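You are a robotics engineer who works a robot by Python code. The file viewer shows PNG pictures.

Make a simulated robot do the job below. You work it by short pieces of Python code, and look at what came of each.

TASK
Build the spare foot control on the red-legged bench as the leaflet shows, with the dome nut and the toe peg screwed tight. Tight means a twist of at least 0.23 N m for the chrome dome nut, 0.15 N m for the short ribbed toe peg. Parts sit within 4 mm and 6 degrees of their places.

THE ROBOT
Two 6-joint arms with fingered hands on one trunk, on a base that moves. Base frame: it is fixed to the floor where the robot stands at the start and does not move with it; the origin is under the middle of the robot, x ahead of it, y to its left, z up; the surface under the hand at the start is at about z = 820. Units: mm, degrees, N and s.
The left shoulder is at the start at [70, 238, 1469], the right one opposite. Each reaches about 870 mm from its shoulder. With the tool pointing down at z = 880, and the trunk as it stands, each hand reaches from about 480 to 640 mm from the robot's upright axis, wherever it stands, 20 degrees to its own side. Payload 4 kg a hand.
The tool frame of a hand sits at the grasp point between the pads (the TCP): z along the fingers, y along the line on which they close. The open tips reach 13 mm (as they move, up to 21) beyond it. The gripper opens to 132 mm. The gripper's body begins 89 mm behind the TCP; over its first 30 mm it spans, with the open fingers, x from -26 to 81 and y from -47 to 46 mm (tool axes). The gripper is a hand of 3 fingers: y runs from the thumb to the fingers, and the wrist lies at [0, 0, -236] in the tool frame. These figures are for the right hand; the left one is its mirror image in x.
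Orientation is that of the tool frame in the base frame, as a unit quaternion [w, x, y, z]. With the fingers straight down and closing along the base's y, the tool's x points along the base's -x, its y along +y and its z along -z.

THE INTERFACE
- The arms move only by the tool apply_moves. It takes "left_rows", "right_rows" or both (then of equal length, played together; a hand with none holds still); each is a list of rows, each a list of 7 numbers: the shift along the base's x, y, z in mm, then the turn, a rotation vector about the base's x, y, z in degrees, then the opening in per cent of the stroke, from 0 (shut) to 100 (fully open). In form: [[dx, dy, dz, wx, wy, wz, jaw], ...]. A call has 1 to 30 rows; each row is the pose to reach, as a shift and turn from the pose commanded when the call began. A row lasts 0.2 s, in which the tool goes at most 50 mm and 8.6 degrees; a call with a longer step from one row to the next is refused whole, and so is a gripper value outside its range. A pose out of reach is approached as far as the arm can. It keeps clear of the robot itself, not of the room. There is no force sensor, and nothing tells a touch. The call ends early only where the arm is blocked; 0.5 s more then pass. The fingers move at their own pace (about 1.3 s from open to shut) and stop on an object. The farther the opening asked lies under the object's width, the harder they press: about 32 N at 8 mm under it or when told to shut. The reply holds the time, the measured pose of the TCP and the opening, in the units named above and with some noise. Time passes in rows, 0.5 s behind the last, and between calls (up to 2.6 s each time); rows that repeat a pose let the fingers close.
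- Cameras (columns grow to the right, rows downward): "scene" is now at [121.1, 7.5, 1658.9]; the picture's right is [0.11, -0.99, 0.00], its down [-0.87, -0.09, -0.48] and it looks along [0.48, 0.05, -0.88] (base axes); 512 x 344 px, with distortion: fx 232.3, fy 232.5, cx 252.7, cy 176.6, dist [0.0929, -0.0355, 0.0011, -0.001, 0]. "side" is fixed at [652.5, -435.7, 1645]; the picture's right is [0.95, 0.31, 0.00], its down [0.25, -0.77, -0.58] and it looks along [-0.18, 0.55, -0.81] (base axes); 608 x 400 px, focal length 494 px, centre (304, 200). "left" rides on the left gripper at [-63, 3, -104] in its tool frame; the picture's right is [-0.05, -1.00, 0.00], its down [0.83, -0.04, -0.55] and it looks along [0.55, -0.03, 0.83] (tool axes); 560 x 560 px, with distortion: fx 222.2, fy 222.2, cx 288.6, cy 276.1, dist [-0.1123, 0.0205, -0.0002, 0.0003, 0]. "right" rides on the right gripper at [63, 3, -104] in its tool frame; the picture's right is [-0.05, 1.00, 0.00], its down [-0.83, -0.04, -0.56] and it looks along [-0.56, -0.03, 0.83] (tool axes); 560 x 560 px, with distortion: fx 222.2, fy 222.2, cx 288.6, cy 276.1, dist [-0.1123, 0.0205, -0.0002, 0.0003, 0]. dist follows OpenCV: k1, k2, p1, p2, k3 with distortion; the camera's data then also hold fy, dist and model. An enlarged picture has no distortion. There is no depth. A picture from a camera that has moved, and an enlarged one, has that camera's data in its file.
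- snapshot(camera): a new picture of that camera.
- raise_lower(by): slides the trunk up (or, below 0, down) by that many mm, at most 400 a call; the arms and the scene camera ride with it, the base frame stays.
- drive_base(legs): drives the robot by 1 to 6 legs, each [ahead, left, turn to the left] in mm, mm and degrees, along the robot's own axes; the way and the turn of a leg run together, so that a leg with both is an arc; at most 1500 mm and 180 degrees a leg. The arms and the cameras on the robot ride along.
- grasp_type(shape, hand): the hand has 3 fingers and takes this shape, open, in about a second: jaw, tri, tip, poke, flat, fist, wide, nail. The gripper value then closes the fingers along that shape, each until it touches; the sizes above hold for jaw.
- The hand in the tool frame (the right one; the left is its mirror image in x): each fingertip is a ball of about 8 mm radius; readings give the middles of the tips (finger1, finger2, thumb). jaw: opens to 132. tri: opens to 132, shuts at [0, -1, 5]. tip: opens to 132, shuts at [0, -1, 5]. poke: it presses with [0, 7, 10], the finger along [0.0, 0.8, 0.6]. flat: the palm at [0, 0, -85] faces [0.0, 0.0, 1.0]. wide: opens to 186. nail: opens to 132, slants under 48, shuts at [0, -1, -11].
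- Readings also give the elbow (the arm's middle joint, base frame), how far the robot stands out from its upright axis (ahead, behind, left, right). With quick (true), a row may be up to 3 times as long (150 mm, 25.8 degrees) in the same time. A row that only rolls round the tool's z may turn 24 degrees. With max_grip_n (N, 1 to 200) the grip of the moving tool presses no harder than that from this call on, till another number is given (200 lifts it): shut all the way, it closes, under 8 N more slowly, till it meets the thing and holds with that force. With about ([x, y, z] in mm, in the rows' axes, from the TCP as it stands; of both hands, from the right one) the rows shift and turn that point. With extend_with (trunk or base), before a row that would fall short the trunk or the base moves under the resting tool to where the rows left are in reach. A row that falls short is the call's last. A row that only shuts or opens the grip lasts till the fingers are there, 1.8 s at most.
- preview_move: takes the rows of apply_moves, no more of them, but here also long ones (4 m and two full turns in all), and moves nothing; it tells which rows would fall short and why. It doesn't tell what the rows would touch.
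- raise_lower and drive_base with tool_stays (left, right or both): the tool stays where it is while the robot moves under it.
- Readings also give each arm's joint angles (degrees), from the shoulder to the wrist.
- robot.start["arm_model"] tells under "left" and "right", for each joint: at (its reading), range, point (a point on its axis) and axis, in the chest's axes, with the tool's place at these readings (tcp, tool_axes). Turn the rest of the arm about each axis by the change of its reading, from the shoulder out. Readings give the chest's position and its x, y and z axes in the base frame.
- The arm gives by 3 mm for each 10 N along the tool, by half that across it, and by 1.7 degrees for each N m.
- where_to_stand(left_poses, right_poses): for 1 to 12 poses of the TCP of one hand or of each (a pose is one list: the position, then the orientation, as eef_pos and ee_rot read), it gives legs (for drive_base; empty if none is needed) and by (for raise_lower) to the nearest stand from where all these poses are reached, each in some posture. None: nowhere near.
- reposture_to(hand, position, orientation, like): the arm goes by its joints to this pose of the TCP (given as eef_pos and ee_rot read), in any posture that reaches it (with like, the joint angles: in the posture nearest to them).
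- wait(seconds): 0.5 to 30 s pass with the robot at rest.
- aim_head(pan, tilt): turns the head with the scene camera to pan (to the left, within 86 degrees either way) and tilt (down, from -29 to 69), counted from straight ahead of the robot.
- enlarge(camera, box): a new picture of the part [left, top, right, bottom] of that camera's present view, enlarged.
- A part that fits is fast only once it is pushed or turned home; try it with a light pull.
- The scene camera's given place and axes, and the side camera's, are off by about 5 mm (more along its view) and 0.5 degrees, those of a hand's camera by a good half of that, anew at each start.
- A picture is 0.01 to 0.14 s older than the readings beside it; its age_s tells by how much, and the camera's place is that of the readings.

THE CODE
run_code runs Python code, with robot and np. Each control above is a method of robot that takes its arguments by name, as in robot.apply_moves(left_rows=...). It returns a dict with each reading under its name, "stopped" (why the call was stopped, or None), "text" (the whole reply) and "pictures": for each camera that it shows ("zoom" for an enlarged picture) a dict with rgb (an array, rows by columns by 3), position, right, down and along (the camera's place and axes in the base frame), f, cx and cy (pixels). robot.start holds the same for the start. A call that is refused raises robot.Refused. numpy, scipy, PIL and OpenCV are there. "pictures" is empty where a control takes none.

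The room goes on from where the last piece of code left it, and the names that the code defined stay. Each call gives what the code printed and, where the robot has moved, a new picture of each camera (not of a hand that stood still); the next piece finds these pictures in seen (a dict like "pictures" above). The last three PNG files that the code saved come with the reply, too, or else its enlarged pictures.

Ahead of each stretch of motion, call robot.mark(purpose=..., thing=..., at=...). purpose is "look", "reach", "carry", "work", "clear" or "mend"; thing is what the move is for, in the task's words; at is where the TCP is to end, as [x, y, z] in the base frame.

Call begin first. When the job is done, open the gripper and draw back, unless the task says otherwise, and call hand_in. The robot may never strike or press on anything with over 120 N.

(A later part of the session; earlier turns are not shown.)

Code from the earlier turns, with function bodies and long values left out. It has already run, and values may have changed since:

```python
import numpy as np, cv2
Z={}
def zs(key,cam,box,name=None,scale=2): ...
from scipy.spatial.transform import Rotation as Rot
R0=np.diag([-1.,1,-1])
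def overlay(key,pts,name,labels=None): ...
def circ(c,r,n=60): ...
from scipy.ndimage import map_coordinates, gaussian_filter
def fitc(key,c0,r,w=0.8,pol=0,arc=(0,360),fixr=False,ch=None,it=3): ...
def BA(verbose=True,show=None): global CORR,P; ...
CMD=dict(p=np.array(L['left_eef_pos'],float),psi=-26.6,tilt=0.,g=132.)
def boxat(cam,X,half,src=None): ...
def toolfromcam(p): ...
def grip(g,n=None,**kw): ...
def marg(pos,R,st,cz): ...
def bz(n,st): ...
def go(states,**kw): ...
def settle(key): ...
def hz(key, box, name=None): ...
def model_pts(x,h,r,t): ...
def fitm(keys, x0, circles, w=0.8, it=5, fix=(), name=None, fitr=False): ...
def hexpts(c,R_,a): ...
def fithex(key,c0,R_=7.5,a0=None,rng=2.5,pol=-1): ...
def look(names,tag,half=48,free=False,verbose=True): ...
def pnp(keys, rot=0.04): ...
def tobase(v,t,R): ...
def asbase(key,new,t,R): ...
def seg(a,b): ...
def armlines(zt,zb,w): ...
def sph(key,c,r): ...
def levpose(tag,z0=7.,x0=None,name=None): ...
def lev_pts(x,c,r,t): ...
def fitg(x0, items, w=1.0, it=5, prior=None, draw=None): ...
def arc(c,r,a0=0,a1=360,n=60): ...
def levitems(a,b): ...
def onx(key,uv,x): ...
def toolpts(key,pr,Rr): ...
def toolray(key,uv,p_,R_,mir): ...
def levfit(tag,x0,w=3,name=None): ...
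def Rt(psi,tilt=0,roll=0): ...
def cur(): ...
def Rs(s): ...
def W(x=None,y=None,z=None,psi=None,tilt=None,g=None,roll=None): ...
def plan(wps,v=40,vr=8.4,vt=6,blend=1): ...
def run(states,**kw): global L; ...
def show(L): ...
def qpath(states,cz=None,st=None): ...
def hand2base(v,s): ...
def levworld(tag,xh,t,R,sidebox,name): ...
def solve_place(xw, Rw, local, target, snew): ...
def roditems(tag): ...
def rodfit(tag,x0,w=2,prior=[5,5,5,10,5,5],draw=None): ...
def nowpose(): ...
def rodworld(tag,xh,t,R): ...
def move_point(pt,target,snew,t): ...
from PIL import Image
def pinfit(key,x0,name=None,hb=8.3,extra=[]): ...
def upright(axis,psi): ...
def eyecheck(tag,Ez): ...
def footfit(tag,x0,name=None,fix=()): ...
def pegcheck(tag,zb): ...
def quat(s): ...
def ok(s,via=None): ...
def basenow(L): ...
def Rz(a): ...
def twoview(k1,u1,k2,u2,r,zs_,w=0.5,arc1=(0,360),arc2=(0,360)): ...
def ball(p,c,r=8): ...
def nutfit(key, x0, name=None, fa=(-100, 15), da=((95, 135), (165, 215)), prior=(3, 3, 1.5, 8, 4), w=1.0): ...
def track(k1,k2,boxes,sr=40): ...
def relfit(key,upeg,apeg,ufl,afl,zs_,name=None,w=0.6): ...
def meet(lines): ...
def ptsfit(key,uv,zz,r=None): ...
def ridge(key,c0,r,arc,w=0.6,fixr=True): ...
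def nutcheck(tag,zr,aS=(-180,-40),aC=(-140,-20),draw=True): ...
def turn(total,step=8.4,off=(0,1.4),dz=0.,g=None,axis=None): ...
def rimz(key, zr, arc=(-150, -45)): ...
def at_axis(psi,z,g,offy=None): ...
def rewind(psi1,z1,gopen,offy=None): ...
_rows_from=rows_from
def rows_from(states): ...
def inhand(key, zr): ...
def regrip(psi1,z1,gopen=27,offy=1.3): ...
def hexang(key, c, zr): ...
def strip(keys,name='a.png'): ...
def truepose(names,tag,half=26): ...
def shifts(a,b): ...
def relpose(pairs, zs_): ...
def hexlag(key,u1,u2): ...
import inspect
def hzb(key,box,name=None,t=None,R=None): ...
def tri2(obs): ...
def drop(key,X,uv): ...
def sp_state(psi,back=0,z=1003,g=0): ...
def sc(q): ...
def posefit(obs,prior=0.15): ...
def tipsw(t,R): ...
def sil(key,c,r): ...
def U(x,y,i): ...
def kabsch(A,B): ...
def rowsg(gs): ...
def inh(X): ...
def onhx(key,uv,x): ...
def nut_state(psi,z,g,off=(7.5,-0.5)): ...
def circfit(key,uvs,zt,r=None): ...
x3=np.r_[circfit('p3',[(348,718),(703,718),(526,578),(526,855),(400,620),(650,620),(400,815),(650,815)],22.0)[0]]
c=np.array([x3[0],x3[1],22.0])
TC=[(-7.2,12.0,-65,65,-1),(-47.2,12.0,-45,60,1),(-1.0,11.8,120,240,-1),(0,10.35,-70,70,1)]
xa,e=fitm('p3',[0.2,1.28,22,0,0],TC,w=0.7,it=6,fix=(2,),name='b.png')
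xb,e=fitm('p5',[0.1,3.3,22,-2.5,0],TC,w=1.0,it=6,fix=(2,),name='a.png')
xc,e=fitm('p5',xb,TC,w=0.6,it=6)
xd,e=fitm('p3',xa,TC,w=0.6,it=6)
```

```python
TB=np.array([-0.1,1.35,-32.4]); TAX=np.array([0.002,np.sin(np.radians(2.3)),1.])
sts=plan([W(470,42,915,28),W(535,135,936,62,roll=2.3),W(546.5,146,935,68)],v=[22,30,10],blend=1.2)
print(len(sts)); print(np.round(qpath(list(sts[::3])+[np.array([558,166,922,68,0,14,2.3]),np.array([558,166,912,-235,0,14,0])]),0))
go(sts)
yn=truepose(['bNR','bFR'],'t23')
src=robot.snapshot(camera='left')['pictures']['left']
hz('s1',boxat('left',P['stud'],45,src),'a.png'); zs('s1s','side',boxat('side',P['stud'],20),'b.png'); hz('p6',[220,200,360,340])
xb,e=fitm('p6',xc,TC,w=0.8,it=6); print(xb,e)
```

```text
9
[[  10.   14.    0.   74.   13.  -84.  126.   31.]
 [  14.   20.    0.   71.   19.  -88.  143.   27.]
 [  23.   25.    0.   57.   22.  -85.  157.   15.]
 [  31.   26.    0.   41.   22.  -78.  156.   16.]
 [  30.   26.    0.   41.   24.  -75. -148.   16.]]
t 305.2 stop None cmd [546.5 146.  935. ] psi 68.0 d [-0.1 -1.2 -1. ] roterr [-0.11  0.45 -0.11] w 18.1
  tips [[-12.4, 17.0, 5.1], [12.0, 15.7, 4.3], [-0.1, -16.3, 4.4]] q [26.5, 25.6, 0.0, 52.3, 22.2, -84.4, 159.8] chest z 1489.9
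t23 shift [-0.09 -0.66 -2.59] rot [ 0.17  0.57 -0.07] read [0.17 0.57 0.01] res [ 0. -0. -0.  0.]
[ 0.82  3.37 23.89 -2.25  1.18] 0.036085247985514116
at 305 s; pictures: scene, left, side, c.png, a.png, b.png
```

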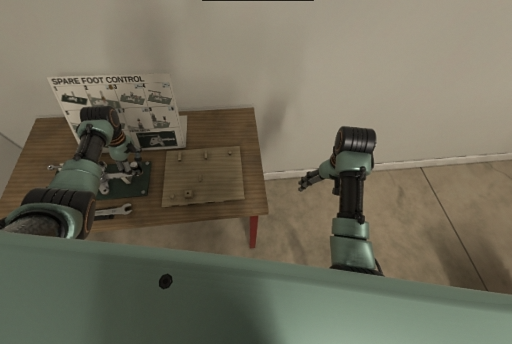

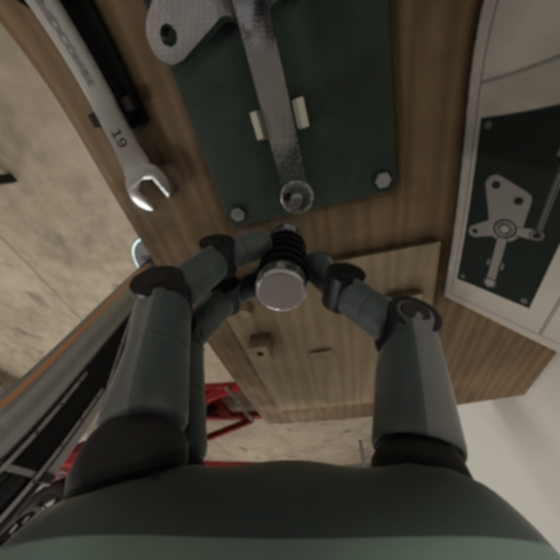

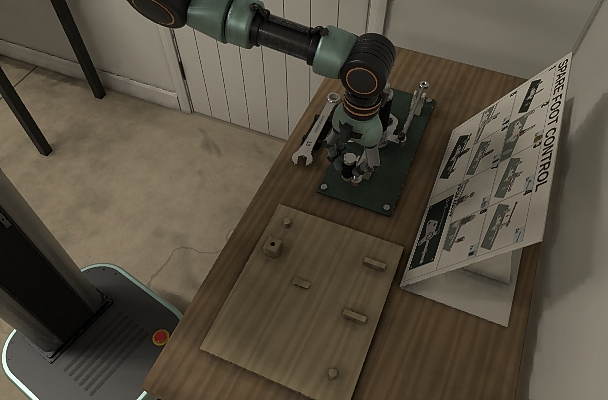

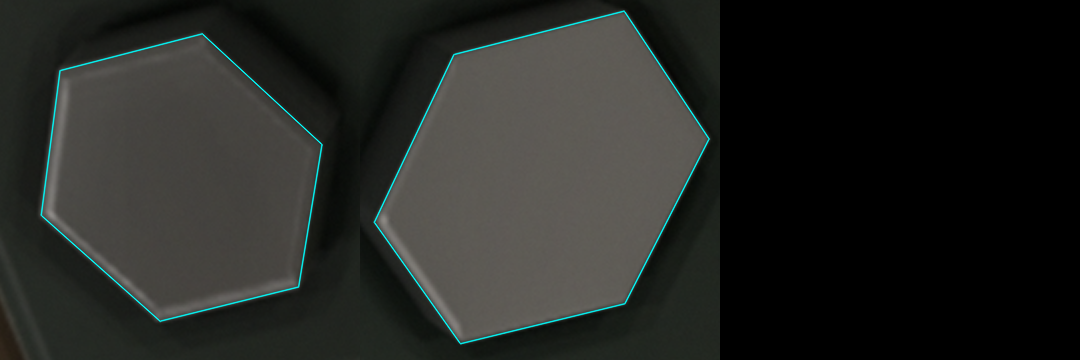

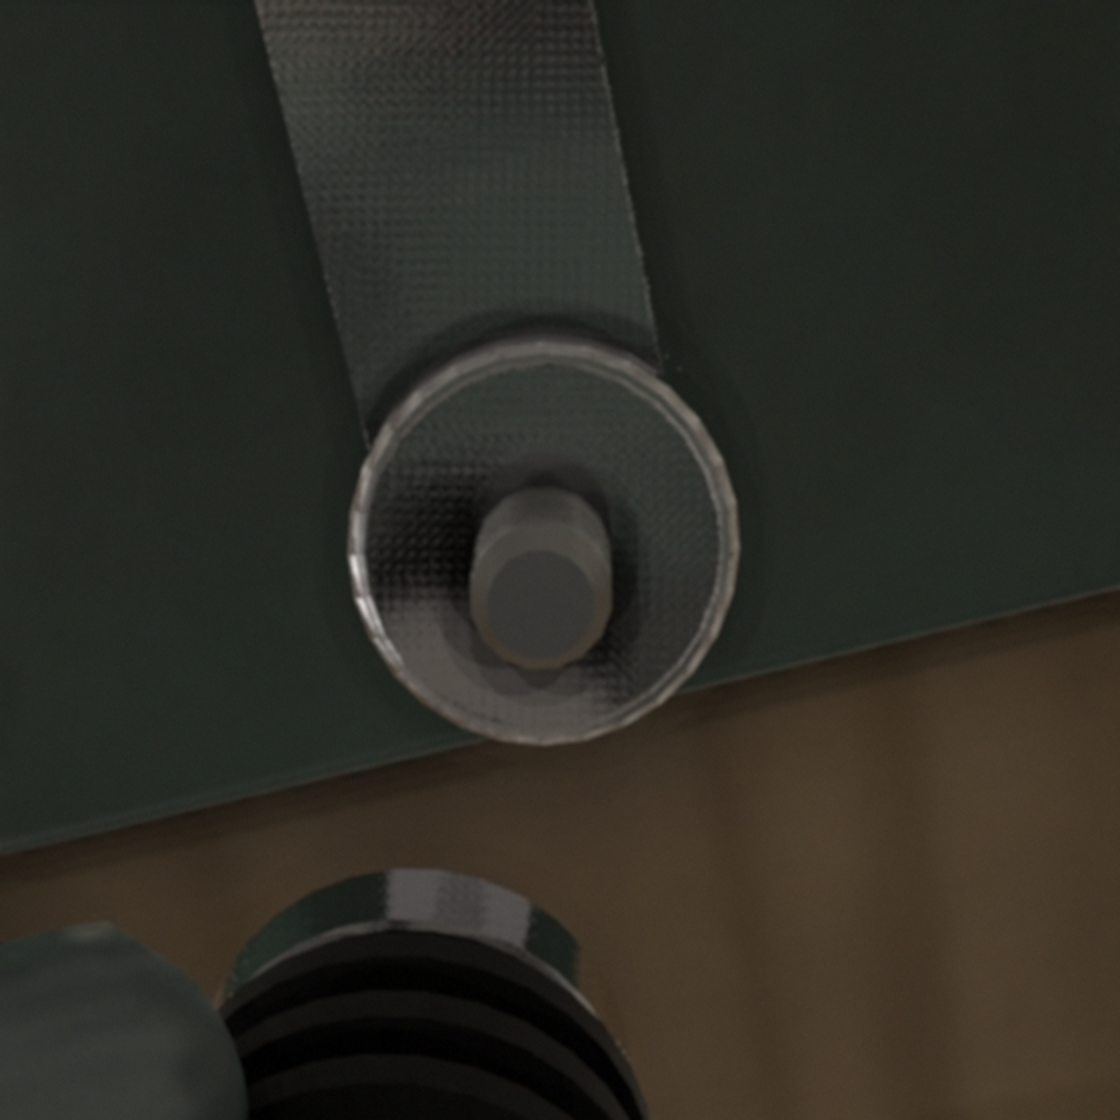

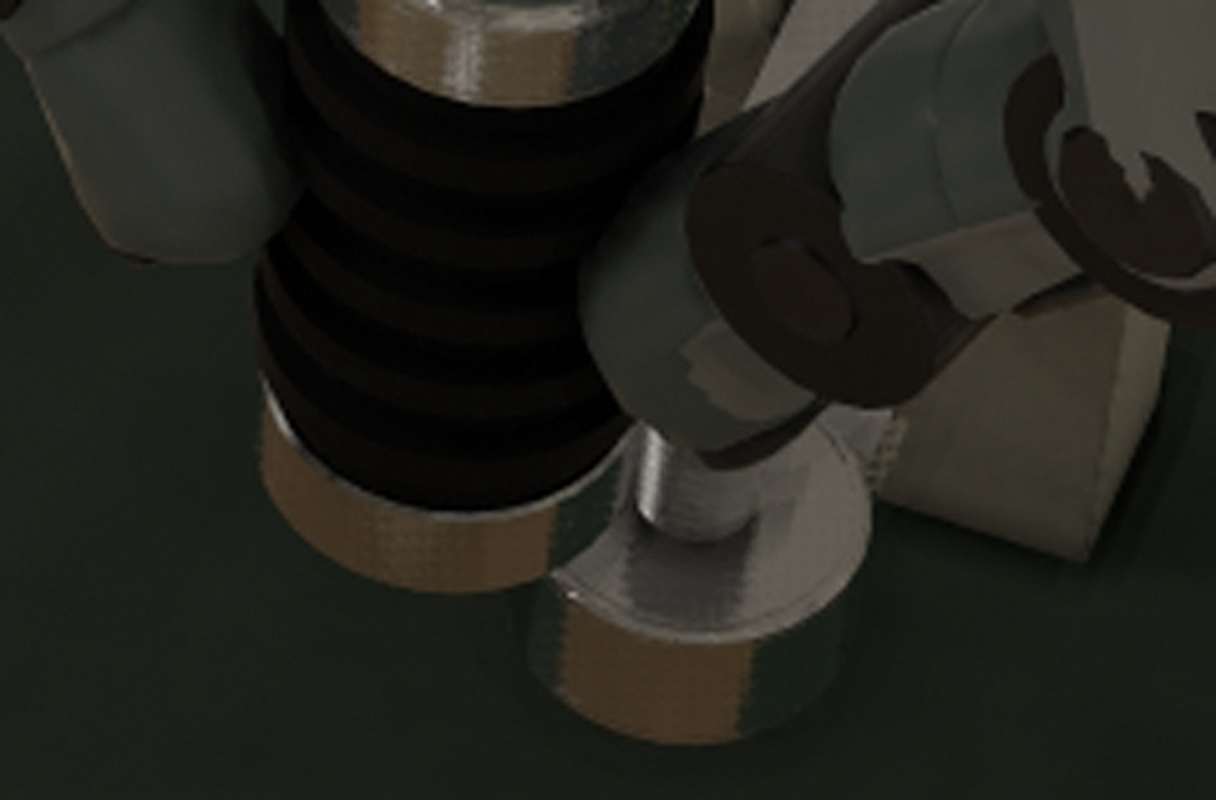

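```python
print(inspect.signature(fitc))
tN=CMD['p']+yn[:3]; RN=Rot.from_rotvec(np.radians(yn[3:])).as_matrix()@Rs(cur()); asbase('s1','s1w',tN,RN); asbase('p6','p6w',tN,RN)
def line(key,uvs,r,z0,z1): return np.array([[*circfit(key,uvs,z,r)[0][:2],z] for z in (z0,z1)])
bh=[(349,552),(740,540),(545,337),(545,745),(400,410),(690,398),(405,690),(690,682)]
print('boss r',circfit('s1w',bh,878))
lb=[line('s1w',bh,None,875,881),line('s1s',[(872,515),(850,578),(800,622),(712,642),(630,630),(570,598),(845,445)],11.4,875,881)]
BOSS=np.r_[meet(lb)[0],0]; 
print('stud top',circfit('s1w',[(486,602),(595,602),(540,550),(540,657)],889), circfit('s1w',[(486,602),(595,602),(540,550),(540,657)],887))
lp=[line('s1w',[(240,952),(285,903),(345,877),(415,869),(480,879),(540,908),(578,948)],12.0,897,903),line('s1s',[(262,478),(290,532),(360,577),(455,593),(520,584),(575,556)],12.0,897,903)]
meet(lp)
print('model',tN+RN@R0@TB, 'top',tN+RN@R0@np.array([0.3,3.4,23.2]))
overlay('s1s',[circ([*meet(lb)[0],meet(lb)[1]],11.4),circ([*meet(lp)[0],meet(lp)[1]],12)],'a.png')
```

```text
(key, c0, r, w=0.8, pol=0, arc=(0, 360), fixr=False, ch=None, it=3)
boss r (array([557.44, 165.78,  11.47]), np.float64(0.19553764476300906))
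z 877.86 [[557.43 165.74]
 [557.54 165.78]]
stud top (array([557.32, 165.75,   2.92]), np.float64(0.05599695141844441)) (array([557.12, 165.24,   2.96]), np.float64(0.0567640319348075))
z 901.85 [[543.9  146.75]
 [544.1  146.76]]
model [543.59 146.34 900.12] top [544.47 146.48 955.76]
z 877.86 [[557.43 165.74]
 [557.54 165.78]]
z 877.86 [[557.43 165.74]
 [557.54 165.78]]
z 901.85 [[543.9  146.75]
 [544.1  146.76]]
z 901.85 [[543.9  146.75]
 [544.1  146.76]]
at 305 s; pictures: a.png
```

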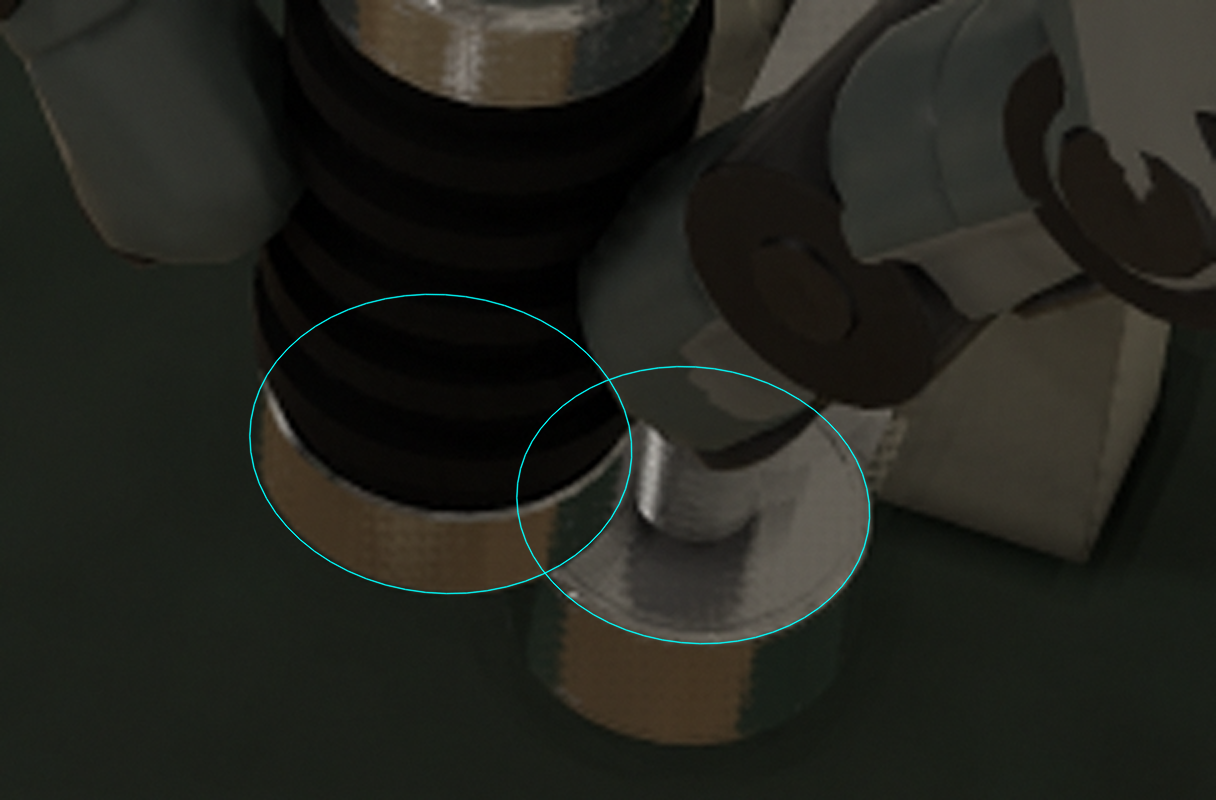

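```python
p=CMD['p']+np.array([13.4,19.0,0])
go(plan([W(p[0],p[1],931),W(z=925.8)],v=[8,3],blend=0.8))
def studcheck(tag,names=('bNR','bFR')):
    y=truepose(list(names),tag+'t'); t=CMD['p']+y[:3]; R=Rot.from_rotvec(np.radians(y[3:])).as_matrix()@Rs(cur())
    hz(tag,[245,185,335,275],'a.png'); asbase(tag,tag+'w',t,R); zs(tag+'s','side',[337,163,373,187],'b.png'); return y,t,R
yo,tO,RO=studcheck('s2')
```

```text
t 306.9 stop None cmd [559.9 165.  925.8] psi 68.0 d [ 1.  -0.7 -0.5] roterr [ 0.04  0.42 -0.11] w 18.1
  tips [[-12.4, 17.0, 5.1], [12.0, 15.7, 4.3], [-0.1, -16.3, 4.4]] q [31.8, 26.2, 0.0, 41.7, 21.6, -79.7, 155.5] chest z 1489.9
s2t shift [-0.36  1.01  1.83] rot [ 0.19  0.52 -0.26] read [ 0.19  0.52 -0.17] res [-0.  0.  0. -0.]
at 307 s; pictures: scene, left, side, c.png, a.png, b.png
```

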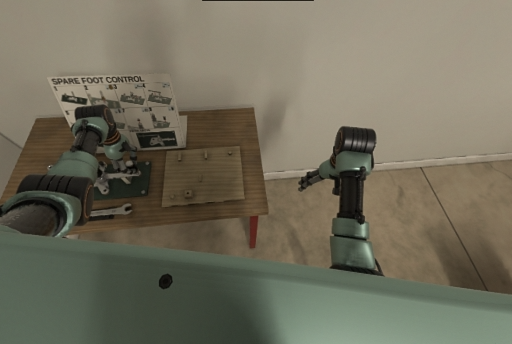

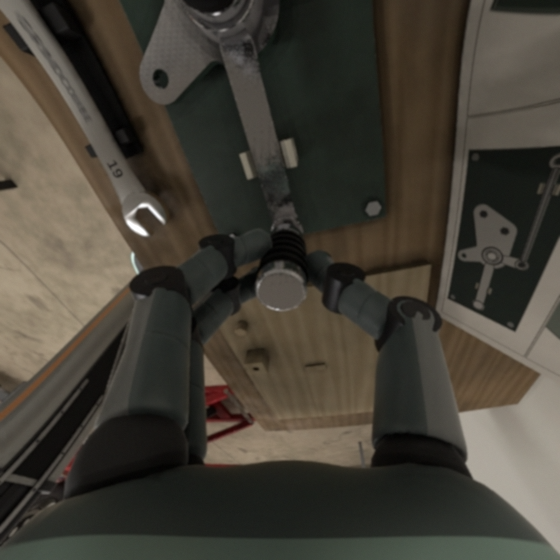

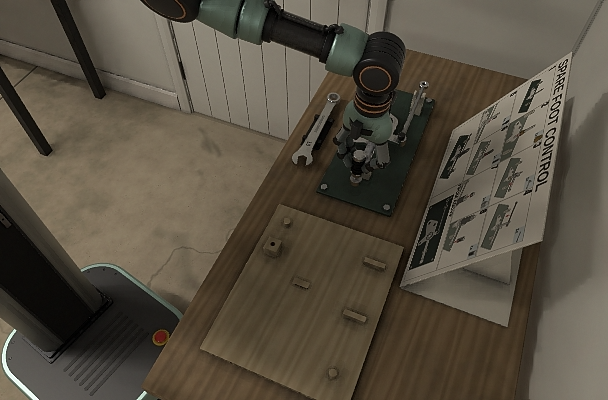

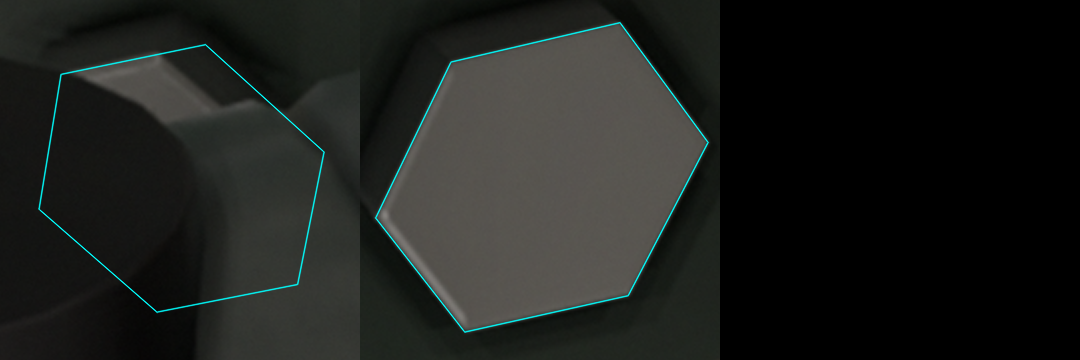

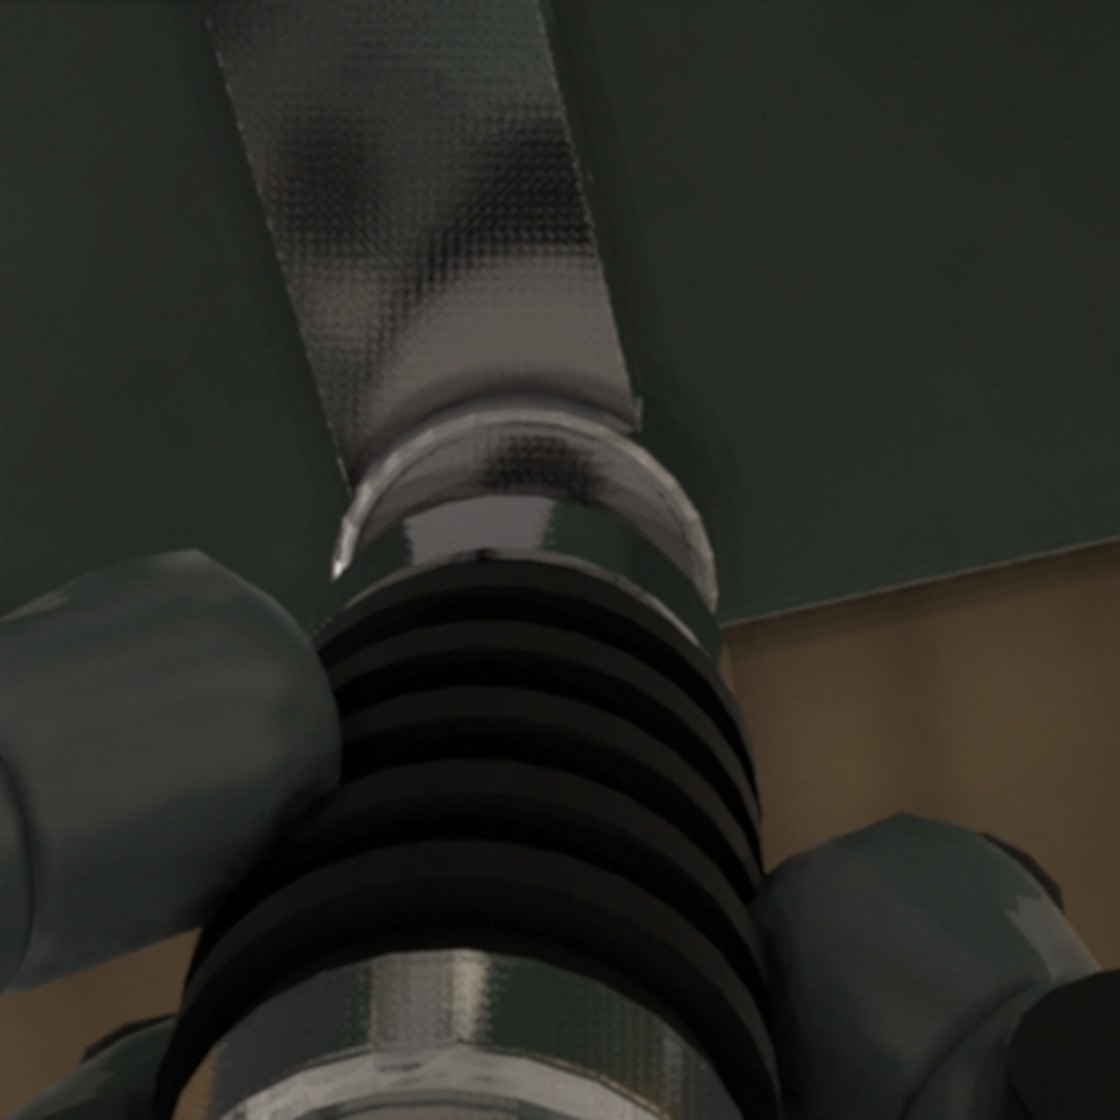

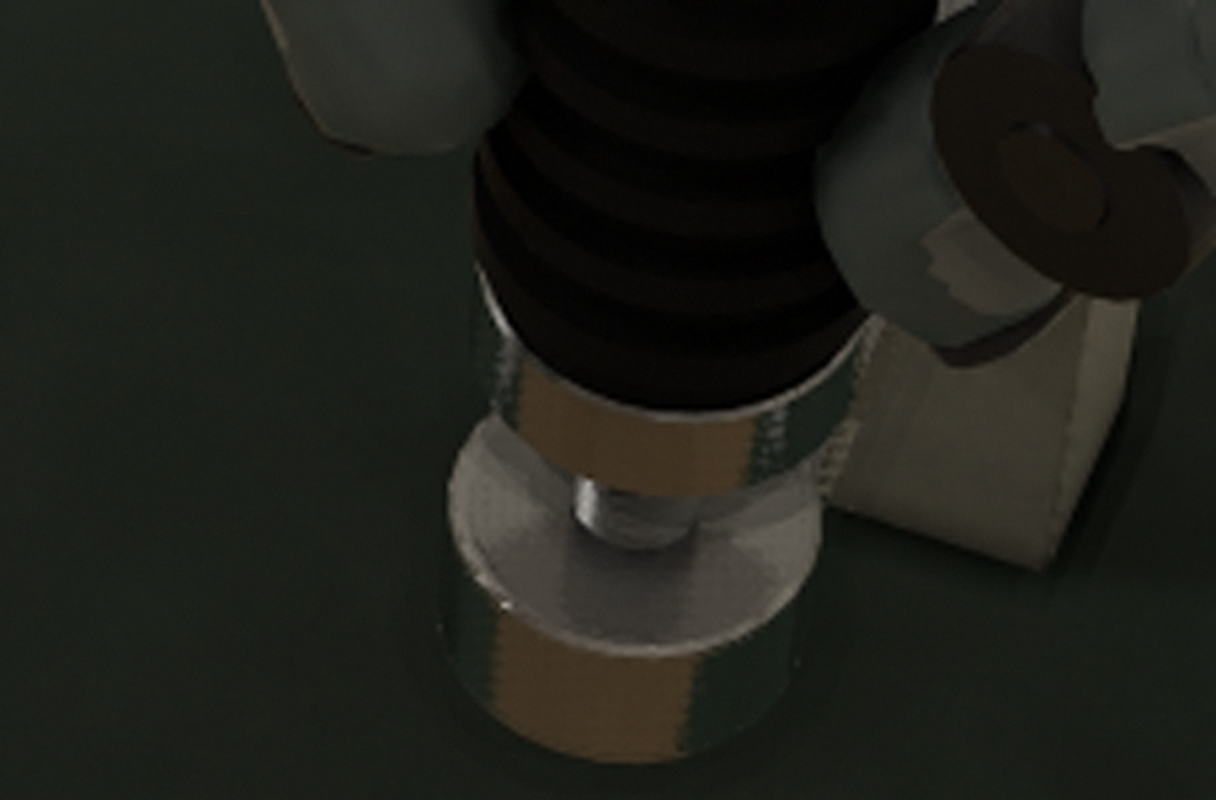

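```python
yo=truepose(['bFR','bhole'],'s2u'); tO=CMD['p']+yo[:3]; RO=Rot.from_rotvec(np.radians(yo[3:])).as_matrix()@Rs(cur()); asbase('s2','s2w',tO,RO)
lb=[line('s2w',[(333,572),(345,518),(382,460),(440,418),(520,402),(600,418),(665,462),(705,525),(718,590)],11.4,875,881),line('s2s',[(448,495),(460,552),(510,612),(570,645),(640,657),(710,645),(775,610),(815,555)],11.4,875,881)]
mb=meet(lb)
for r_ in (11.6,12.0):
    lp=[line('s2w',[(360,548),(405,517),(460,498),(510,493),(570,500),(630,528),(680,570),(708,610)],r_,888,894),line('s2s',[(500,418),(540,456),(590,482),(640,494),(690,497),(750,484),(795,462)],r_,888,894)]
    mp=meet(lp); print(r_,mb[0]-mp[0],mp[1]-mb[1])
print('model',tO+RO@R0@(TB+[0.3,0,1]))
```

```text
s2u shift [ 0.34 -0.22 -1.32] rot [ 0.19  0.52 -0.25] read [ 0.19  0.52 -0.17] res [-0. -0.  0.  0.]
z 877.32 [[557.63 166.17]
 [557.42 166.23]]
z 893.13 [[557.9  166.46]
 [557.84 166.5 ]]
11.6 [-0.34 -0.28] 15.804020100502498
z 893.94 [[557.79 166.32]
 [557.88 166.32]]
12.0 [-0.31 -0.12] 16.6180904522613
model [557.62 166.06 893.18]
at 307 s; pictures: c.png
```

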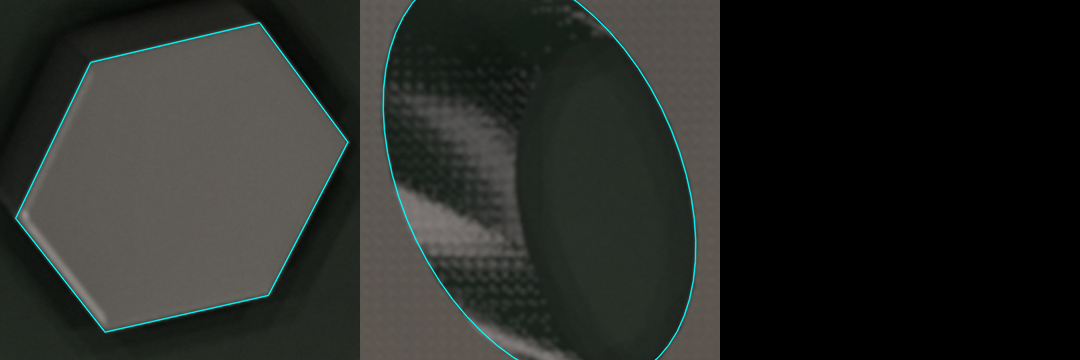

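```python
p=CMD['p']+np.array([-0.3,-0.25,0])
go(plan([W(p[0],p[1],922),W(z=918.6)],v=[2.5,1.5],blend=0.4))
yp,tO,RO=studcheck('s3',('bFR','bhole'))
hz('p7',[220,200,360,340]); xb,e=fitm('p7',xb,TC,w=0.8,it=6); print(xb,e)
```

```text
t 308.9 stop None cmd [559.6  164.75 918.6 ] psi 68.0 d [ 1.3  -1.25 -0.9 ] roterr [-0.05  0.35  0.15] w 18.9
  tips [[-12.4, 17.0, 5.1], [12.0, 15.7, 4.3], [-0.1, -16.4, 3.4]] q [33.0, 25.7, 0.0, 38.5, 21.1, -77.7, 155.2] chest z 1489.9
s3t shift [ 0.81 -0.49 -2.48] rot [0.1  0.59 0.21] read [0.1  0.59 0.35] res [-0. -0.  0.  0.]
[ 0.54  3.4  23.95 -2.23  0.73] 0.04048708465371346
at 309 s; pictures: scene, left, side, c.png, a.png, b.png
```

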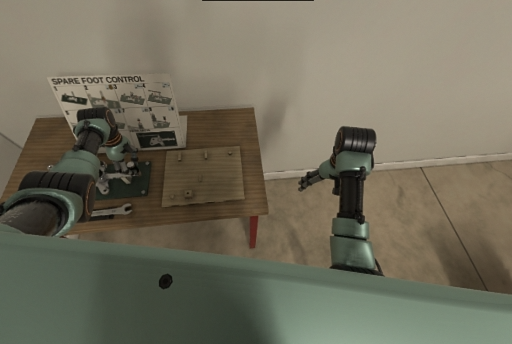

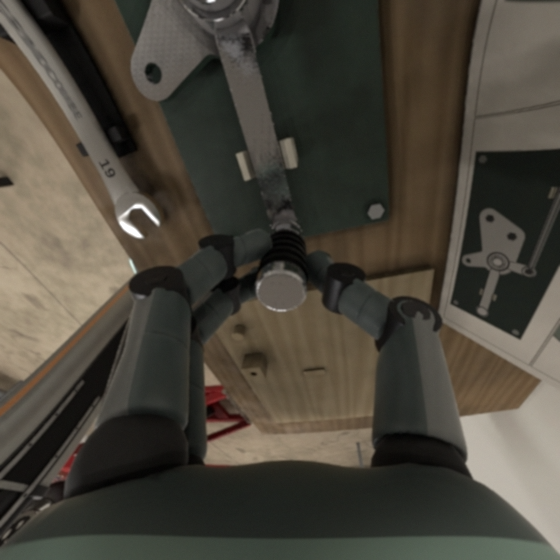

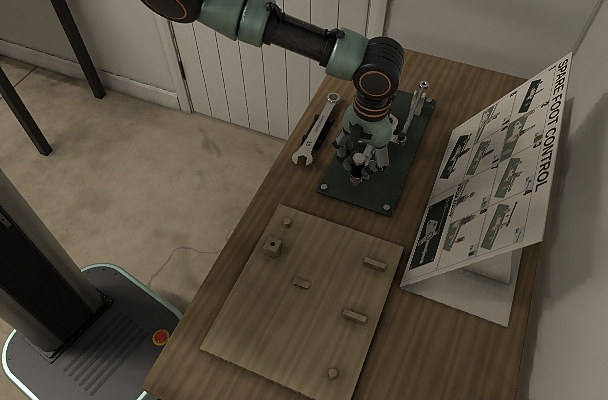

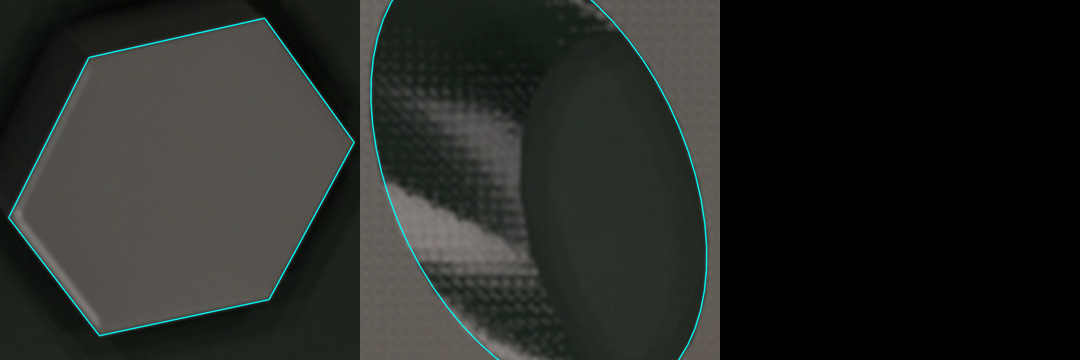

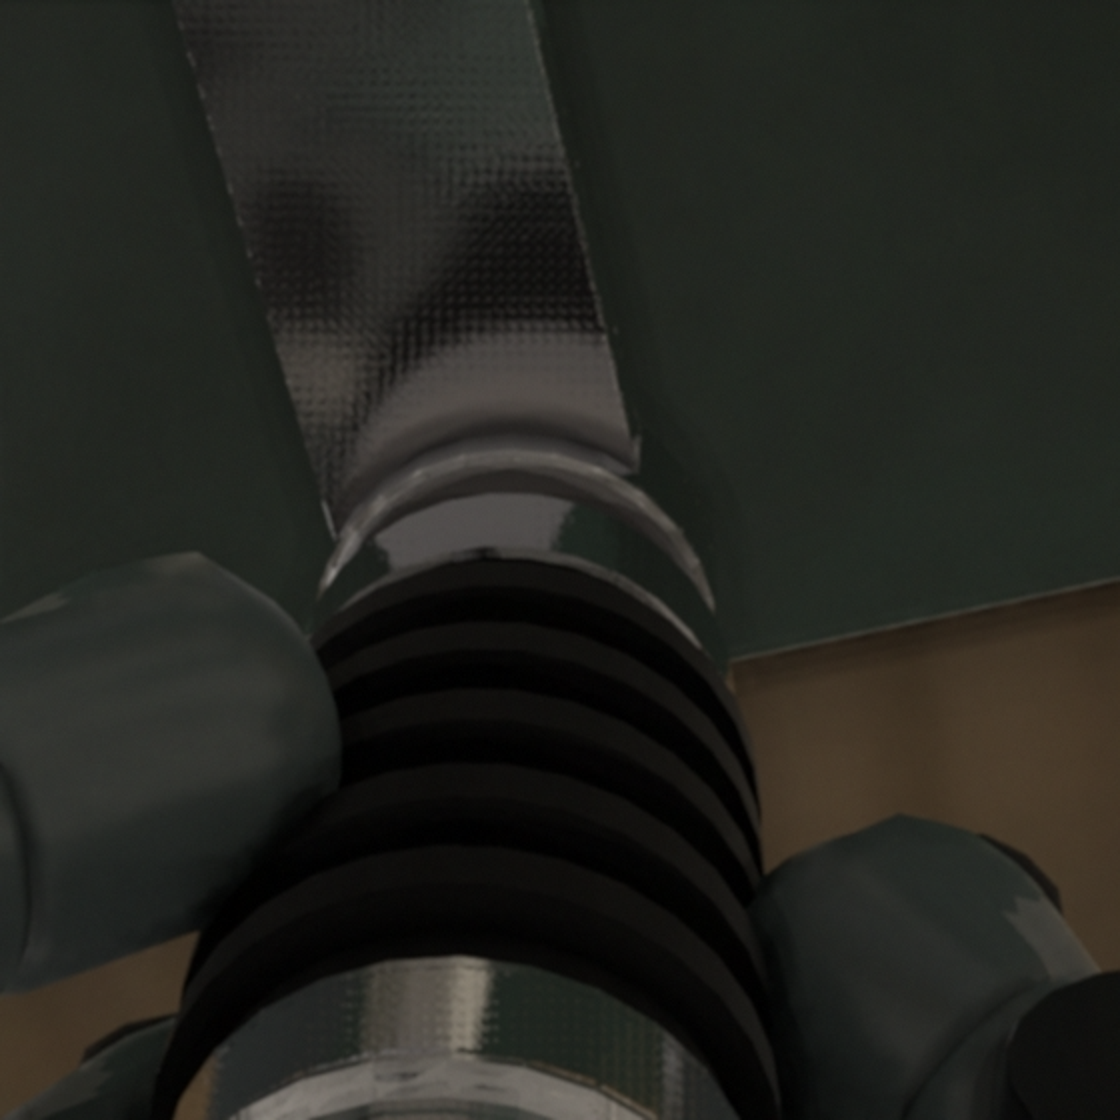

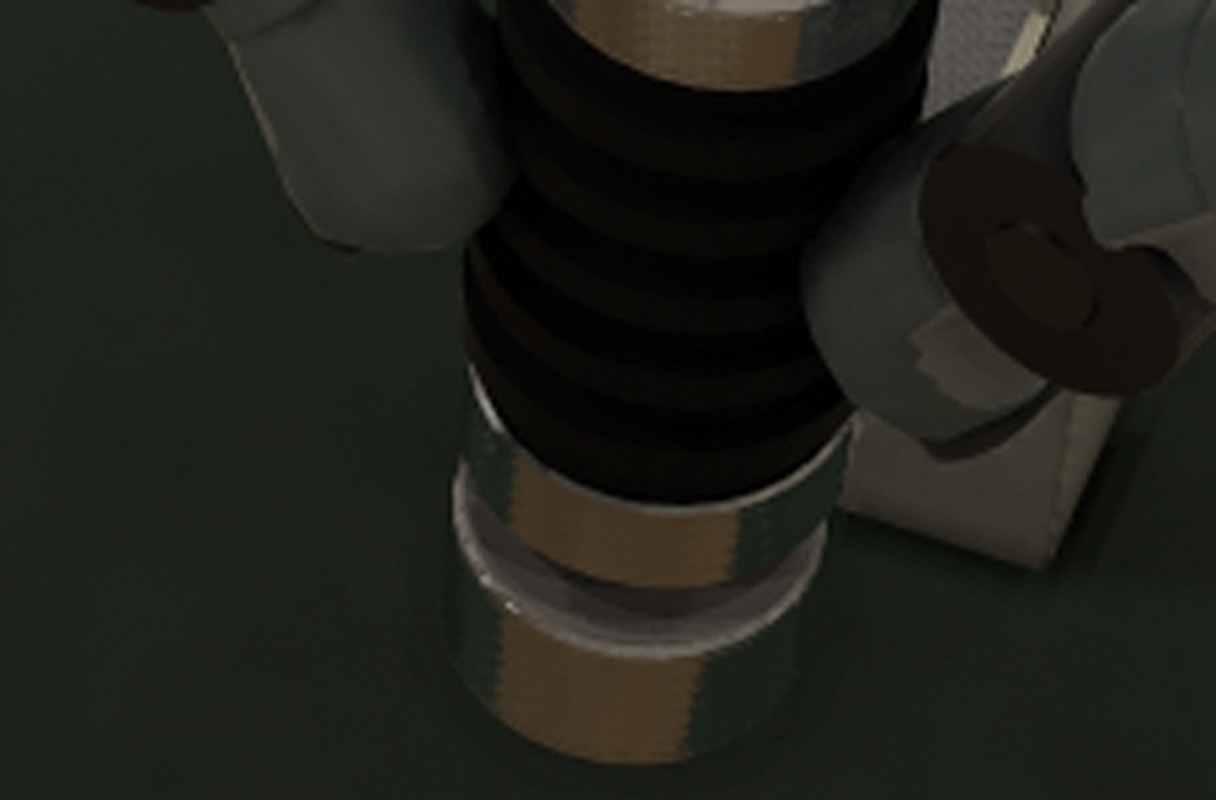

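```python
go(plan([W(z=914.2)],v=1.5,blend=0.3))
yq,tO,RO=studcheck('s4',('bFR','bhole'))
hz('p8',[220,200,360,340]); xb,e=fitm('p8',xb,TC,w=0.8,it=6); print(xb,e)
def gap(key):
    # vertical image gap between the peg's ring top line and the boss's lower edge, side camera
    g=gaussian_filter(Z[key]['rgb'].astype(float).mean(2),1.0)
    col=g[:,318:330].mean(1); r=col[190:330]; i=r.argmax()
    return (190+i)*2
for k in ('s2s','s3s','s4s'):
    g=Z[k]['rgb'].astype(float); col=g[:,322:334].mean((1,2)); d=np.gradient(gaussian_filter(col,0.8)); i=np.argmax(d[190:290])+190
    a,b,c=d[i-1:i+2]; v=2*(i+0.5*(a-c)/(a-2*b+c)+.5); print(k,v)
```

```text
t 310.1 stop None cmd [559.6  164.75 914.2 ] psi 68.0 d [ 0.6  -0.45  1.5 ] roterr [-0.05  0.35  0.15] w 17.8
  tips [[-12.4, 17.0, 5.1], [12.0, 15.7, 4.3], [0.3, -15.5, 3.7]] q [33.1, 25.6, 0.0, 37.8, 21.1, -77.0, 155.1] chest z 1488.4
s4t shift [-0.06 -0.48 -0.38] rot [0.06 0.39 0.22] read [0.06 0.39 0.27] res [-0. -0.  0.  0.]
[ 0.6   3.61 24.04 -2.51  0.93] 0.0391417356498689
s2s 411.1435967687564
s3s 505.2875948232101
s4s 525.6785852257715
at 310 s; pictures: scene, side, c.png, a.png, b.png
```

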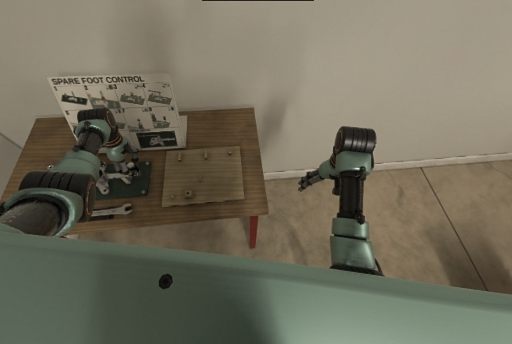

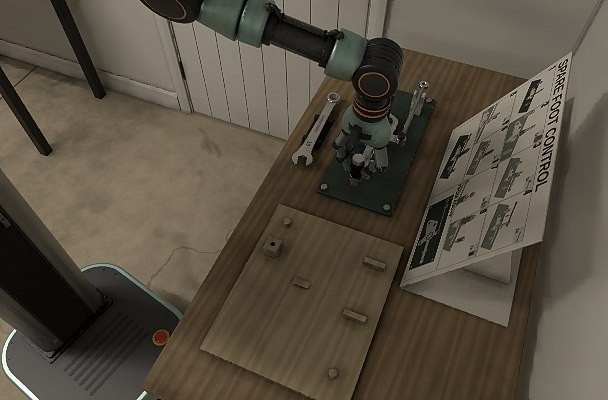

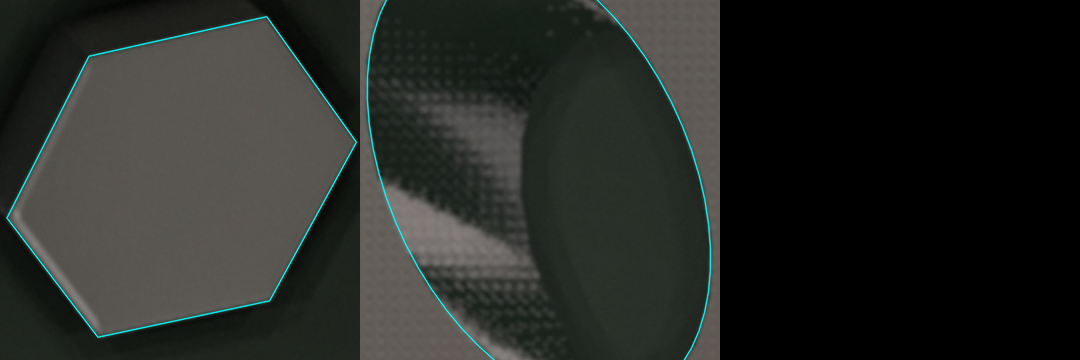

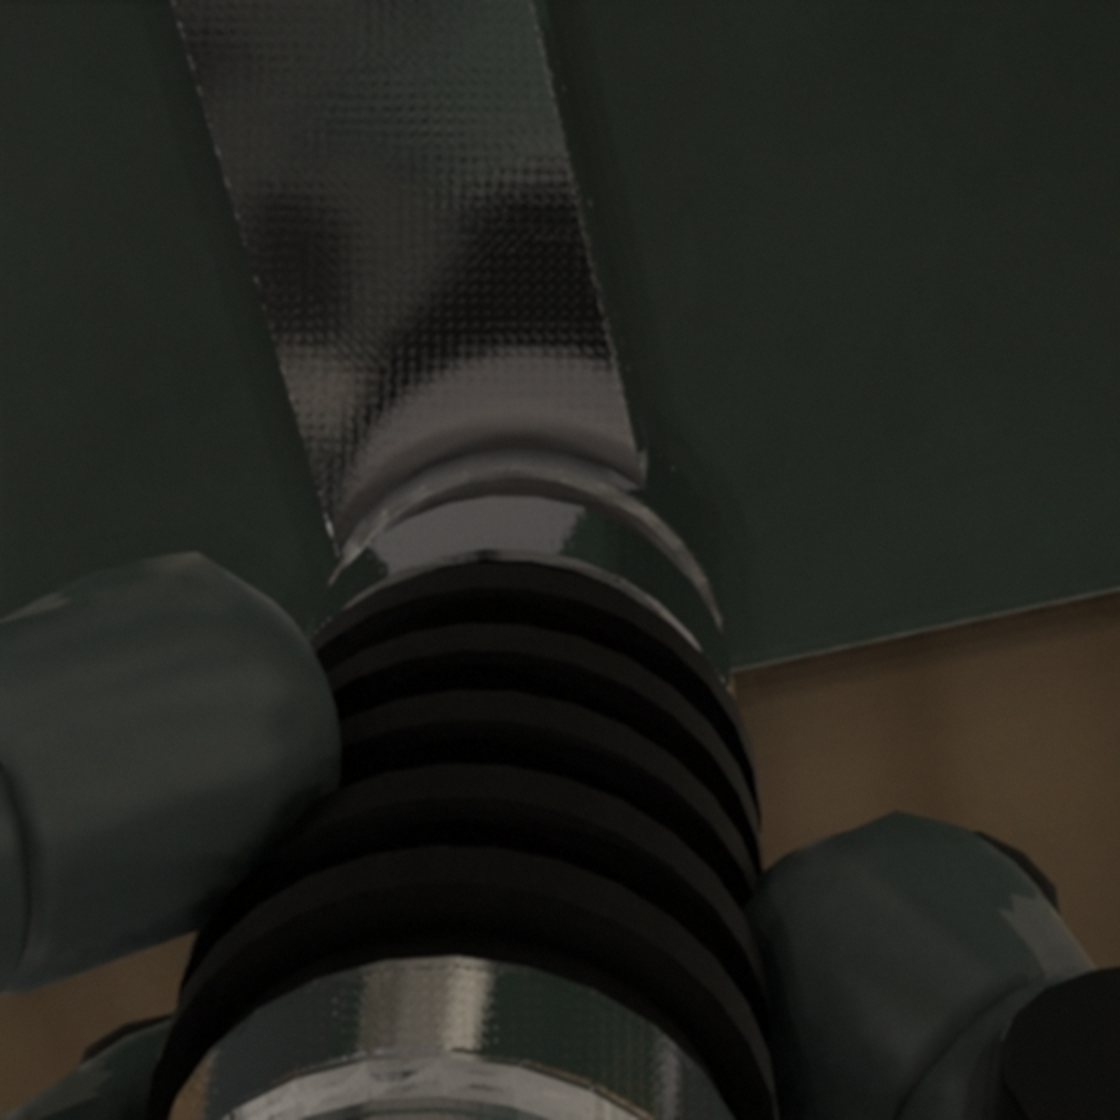

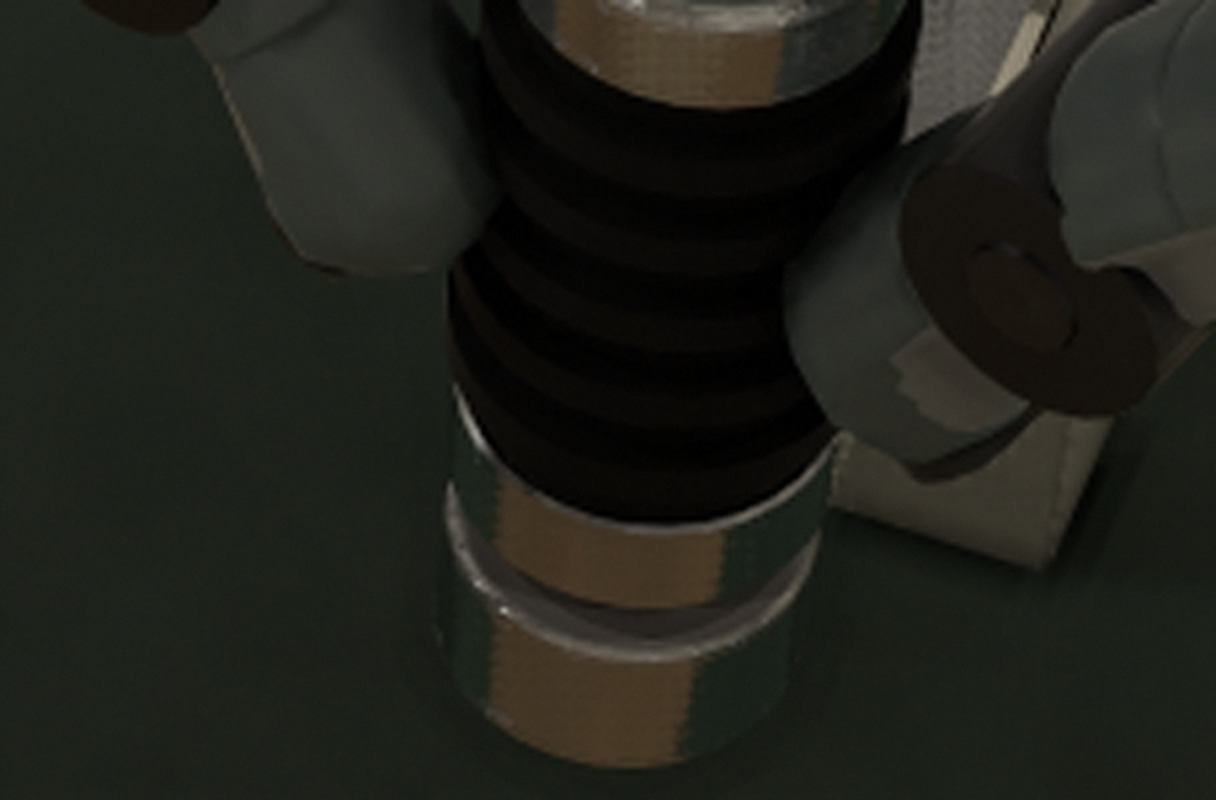

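```python
def rows_from(states):
    rows=_rows_from(states)
    for r,s in zip(rows,states):
        if abs(s[4]-CMD['tilt'])<1e-6 and abs(s[6]-CMD['roll'])<1e-6: r[3:6]=[0.,0.,float(round(s[3]-CMD['psi'],4))]
    return rows
def turnseq(steps,off,dz=0.,g=None):
    s0=cur(); o=np.array([*off,0.]); c=s0[:3]+Rz(s0[3])@o; cs=np.cumsum(steps); out=[]
    for a in cs:
        s=s0.copy(); s[3]=s0[3]+a; s[:3]=c-Rz(s[3])@o; s[2]+=dz*a/cs[-1]
        if g is not None: s[5]=g
        out.append(s)
    return np.array(out)
def ringv(key):
    g=Z[key]['rgb'].astype(float); col=g[:,322:334].mean((1,2)); d=np.gradient(gaussian_filter(col,0.8)); i=np.argmax(d[240:296])+240
    a,b,c=d[i-1:i+2]; return 2*(i+0.5*(a-c)/(a-2*b+c)+.5)
robot.mark(purpose='work',thing='short ribbed toe peg',at=[557.5,166,913])
try:
    go(turnseq([-5]+[-8.3]*7+[-14]+[-19]*12+[-10],(0.3,2.55),dz=-0.7))
except robot.Refused as ex:
    print('refused',ex); go(turnseq([-5]+[-8.4]*37,(0.3,2.55),dz=-0.7))
zs('s5s','side',[337,163,373,187],'b.png'); print(ringv('s5s'))
hz('p9',[220,200,360,340],'a.png'); xb,e=fitm('p9',xb,TC,w=0.9,it=6); print(xb,e)
```

```text
t 314.8 stop None cmd [559.81 166.7  913.5 ] psi -247.1 d [2.09 0.   1.9 ] roterr [-0.06  0.17  0.1 ] w 17.7
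  tips [[-12.4, 17.0, 5.1], [12.0, 15.7, 4.3], [0.3, -15.5, 3.7]] q [33.4, 26.4, 0.0, 36.4, 23.5, -76.2, -161.7] chest z 1488.3
538.5527483413485
[ 0.67  3.59 24.37 -2.51  0.8 ] 0.039323762920016436
at 315 s; pictures: scene, left, side, b.png, a.png
```

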